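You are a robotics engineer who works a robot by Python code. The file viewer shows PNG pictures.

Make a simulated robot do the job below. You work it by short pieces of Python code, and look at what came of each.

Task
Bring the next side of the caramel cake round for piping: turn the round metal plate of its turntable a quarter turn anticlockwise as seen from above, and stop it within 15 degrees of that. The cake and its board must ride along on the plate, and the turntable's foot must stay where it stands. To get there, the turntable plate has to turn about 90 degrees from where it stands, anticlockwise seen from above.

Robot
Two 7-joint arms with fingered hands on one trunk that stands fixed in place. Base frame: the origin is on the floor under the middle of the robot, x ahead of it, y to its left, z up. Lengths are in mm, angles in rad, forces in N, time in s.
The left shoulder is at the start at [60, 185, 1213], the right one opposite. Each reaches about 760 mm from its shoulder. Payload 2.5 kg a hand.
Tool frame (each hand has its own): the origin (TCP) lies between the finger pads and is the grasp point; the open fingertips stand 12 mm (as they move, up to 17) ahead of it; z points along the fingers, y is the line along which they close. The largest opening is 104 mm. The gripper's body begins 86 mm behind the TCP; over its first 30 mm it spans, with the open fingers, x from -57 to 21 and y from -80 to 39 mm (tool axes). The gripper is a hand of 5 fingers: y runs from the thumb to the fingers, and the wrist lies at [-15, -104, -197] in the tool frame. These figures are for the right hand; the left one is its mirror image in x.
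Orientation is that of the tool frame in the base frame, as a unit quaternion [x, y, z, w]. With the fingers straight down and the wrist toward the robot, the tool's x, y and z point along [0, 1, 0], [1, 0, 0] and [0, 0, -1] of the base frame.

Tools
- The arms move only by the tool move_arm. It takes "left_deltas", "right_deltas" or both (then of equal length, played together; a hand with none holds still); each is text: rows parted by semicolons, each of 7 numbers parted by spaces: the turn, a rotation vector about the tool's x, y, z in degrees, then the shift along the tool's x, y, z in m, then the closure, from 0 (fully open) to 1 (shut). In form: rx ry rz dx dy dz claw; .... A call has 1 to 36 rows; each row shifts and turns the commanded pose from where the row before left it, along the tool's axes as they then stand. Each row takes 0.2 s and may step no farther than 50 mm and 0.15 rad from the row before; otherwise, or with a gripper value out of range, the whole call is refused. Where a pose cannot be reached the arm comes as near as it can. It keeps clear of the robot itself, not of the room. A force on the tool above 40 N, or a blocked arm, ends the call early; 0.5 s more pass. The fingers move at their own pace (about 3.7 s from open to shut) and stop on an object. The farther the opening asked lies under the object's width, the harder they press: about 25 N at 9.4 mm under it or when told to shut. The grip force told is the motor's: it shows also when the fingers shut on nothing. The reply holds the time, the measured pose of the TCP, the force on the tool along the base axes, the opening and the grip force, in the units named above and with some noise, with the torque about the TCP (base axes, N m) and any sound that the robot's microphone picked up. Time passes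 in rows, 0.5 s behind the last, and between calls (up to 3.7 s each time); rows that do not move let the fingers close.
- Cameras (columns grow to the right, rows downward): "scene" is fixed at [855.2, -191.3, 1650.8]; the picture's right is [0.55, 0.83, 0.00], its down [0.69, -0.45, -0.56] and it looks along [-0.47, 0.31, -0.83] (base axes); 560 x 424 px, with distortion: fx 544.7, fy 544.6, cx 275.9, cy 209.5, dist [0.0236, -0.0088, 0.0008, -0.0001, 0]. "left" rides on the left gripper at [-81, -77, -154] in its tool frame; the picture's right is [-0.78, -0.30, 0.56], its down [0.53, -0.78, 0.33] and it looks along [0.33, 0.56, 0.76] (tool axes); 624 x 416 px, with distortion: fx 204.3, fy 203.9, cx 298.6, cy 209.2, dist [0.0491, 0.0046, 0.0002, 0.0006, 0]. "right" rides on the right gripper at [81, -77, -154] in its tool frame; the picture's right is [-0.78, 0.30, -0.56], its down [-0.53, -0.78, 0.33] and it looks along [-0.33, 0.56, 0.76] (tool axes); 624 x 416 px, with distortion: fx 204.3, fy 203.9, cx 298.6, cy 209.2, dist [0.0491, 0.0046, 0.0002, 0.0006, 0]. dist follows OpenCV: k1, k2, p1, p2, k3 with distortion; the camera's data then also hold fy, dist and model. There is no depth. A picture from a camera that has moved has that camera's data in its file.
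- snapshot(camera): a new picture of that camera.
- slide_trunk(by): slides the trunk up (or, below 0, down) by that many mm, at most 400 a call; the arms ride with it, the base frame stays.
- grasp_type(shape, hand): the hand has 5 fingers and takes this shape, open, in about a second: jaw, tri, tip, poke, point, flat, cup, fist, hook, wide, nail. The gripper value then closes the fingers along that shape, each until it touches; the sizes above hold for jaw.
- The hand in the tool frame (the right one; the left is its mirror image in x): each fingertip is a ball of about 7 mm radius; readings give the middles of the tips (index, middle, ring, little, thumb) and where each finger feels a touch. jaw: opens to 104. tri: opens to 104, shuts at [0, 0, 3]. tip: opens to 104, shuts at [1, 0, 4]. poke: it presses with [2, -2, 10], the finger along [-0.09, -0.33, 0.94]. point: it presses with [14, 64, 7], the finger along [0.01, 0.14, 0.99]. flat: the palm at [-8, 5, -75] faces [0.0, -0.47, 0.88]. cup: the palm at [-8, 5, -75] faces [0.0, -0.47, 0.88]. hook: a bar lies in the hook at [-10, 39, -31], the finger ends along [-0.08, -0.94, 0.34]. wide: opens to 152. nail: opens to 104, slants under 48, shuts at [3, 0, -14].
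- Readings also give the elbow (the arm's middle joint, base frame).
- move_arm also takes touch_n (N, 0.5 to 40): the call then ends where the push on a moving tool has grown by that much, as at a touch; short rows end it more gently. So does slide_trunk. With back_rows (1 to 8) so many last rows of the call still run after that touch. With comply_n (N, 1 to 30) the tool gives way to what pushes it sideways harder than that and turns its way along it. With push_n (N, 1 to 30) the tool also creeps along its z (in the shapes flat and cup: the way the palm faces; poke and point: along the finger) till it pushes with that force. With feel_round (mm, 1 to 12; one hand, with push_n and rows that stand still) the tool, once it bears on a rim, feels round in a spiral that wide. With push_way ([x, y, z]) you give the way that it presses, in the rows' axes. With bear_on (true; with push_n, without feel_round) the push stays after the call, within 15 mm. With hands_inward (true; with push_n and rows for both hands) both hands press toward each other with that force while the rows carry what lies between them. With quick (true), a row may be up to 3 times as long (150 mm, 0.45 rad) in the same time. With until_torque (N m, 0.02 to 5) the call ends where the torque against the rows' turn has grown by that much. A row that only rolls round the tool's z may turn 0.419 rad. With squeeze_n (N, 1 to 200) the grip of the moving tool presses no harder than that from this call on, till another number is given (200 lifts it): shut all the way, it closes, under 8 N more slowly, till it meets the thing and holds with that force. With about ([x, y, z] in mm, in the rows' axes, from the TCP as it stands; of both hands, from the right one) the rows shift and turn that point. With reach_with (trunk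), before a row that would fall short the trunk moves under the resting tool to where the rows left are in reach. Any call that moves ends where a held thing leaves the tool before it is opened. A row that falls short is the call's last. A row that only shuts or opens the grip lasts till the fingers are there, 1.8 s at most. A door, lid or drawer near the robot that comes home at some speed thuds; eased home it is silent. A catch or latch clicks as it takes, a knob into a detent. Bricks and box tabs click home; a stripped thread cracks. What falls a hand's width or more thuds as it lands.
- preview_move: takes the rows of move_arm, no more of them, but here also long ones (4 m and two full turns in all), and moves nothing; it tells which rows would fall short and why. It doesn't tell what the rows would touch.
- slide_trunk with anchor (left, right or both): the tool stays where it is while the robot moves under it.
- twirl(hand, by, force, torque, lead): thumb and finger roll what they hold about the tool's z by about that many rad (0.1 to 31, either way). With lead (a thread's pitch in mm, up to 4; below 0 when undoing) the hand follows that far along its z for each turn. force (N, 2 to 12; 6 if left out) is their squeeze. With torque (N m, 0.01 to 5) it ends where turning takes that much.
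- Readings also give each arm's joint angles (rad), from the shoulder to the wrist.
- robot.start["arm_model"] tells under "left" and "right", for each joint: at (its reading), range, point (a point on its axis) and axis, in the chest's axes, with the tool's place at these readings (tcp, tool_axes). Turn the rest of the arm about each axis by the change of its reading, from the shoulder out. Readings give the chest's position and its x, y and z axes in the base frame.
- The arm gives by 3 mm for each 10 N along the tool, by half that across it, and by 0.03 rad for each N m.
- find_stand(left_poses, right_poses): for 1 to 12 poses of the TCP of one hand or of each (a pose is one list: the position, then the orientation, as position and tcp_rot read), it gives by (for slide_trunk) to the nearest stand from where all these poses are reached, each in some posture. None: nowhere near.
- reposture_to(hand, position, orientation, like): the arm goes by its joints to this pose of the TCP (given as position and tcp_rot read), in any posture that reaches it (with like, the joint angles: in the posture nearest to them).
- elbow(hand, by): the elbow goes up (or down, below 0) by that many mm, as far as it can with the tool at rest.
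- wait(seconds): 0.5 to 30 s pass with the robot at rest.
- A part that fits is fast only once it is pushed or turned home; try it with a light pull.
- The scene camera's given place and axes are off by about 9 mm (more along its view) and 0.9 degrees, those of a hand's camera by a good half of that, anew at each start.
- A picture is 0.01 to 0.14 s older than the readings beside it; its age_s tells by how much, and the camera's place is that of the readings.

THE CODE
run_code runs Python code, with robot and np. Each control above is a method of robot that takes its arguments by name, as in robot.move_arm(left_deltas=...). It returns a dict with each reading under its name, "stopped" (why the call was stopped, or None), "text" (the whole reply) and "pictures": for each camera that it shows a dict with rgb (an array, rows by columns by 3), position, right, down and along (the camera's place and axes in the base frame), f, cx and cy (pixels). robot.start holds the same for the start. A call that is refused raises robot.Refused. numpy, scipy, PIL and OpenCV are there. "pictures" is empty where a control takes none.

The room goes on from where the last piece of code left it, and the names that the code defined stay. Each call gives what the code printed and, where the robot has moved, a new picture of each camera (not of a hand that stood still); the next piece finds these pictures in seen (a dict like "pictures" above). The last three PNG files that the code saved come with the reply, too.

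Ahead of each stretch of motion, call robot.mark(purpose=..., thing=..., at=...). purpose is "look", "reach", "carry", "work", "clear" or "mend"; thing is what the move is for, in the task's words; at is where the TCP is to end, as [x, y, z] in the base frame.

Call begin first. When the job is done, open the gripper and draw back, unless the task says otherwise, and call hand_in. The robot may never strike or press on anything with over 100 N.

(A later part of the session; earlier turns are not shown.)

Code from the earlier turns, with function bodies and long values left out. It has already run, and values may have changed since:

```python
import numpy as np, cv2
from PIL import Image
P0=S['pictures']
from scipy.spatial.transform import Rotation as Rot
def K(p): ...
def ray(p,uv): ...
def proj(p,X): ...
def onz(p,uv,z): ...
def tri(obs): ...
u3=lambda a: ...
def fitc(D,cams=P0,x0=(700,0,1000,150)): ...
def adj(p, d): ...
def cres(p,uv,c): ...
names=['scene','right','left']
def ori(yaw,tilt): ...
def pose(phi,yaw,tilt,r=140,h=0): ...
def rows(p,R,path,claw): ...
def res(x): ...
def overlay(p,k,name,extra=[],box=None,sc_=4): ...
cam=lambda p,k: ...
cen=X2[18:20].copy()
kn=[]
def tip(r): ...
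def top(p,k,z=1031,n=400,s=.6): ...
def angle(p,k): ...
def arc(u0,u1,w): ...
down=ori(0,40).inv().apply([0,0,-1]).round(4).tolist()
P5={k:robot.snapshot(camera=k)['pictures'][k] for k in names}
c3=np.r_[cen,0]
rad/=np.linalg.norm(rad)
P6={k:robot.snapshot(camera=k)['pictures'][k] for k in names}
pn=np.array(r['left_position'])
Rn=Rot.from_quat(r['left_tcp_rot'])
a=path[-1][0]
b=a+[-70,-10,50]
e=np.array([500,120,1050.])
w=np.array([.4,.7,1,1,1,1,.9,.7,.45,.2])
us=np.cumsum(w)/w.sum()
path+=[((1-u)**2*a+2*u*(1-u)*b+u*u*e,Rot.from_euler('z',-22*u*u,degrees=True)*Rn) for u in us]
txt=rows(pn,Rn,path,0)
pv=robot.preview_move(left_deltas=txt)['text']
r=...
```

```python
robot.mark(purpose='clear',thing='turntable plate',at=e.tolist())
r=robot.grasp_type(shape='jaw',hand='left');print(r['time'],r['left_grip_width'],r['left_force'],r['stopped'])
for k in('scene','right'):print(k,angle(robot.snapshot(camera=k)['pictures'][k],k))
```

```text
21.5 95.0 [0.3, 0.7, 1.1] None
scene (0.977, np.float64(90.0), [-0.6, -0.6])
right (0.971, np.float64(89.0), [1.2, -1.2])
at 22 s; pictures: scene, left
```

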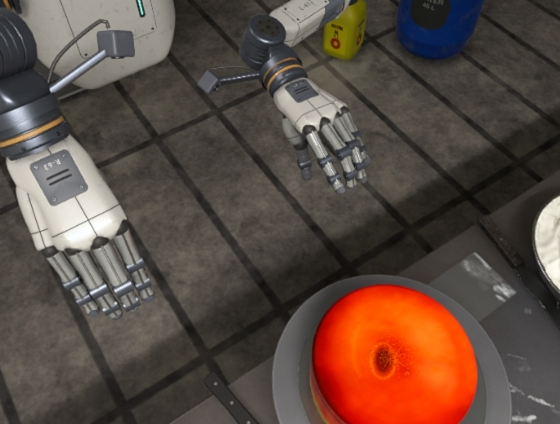

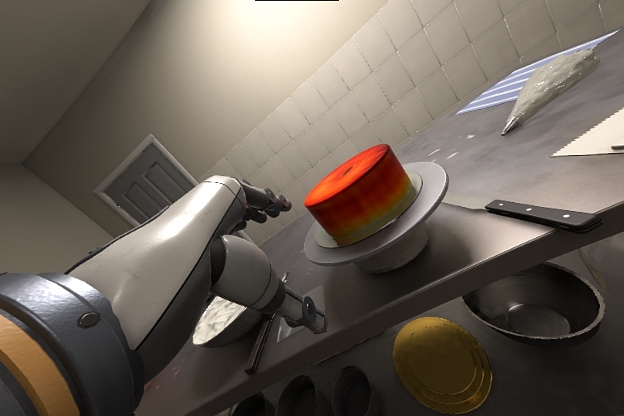

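Request:
hand_in()

```text
Handed in.
```

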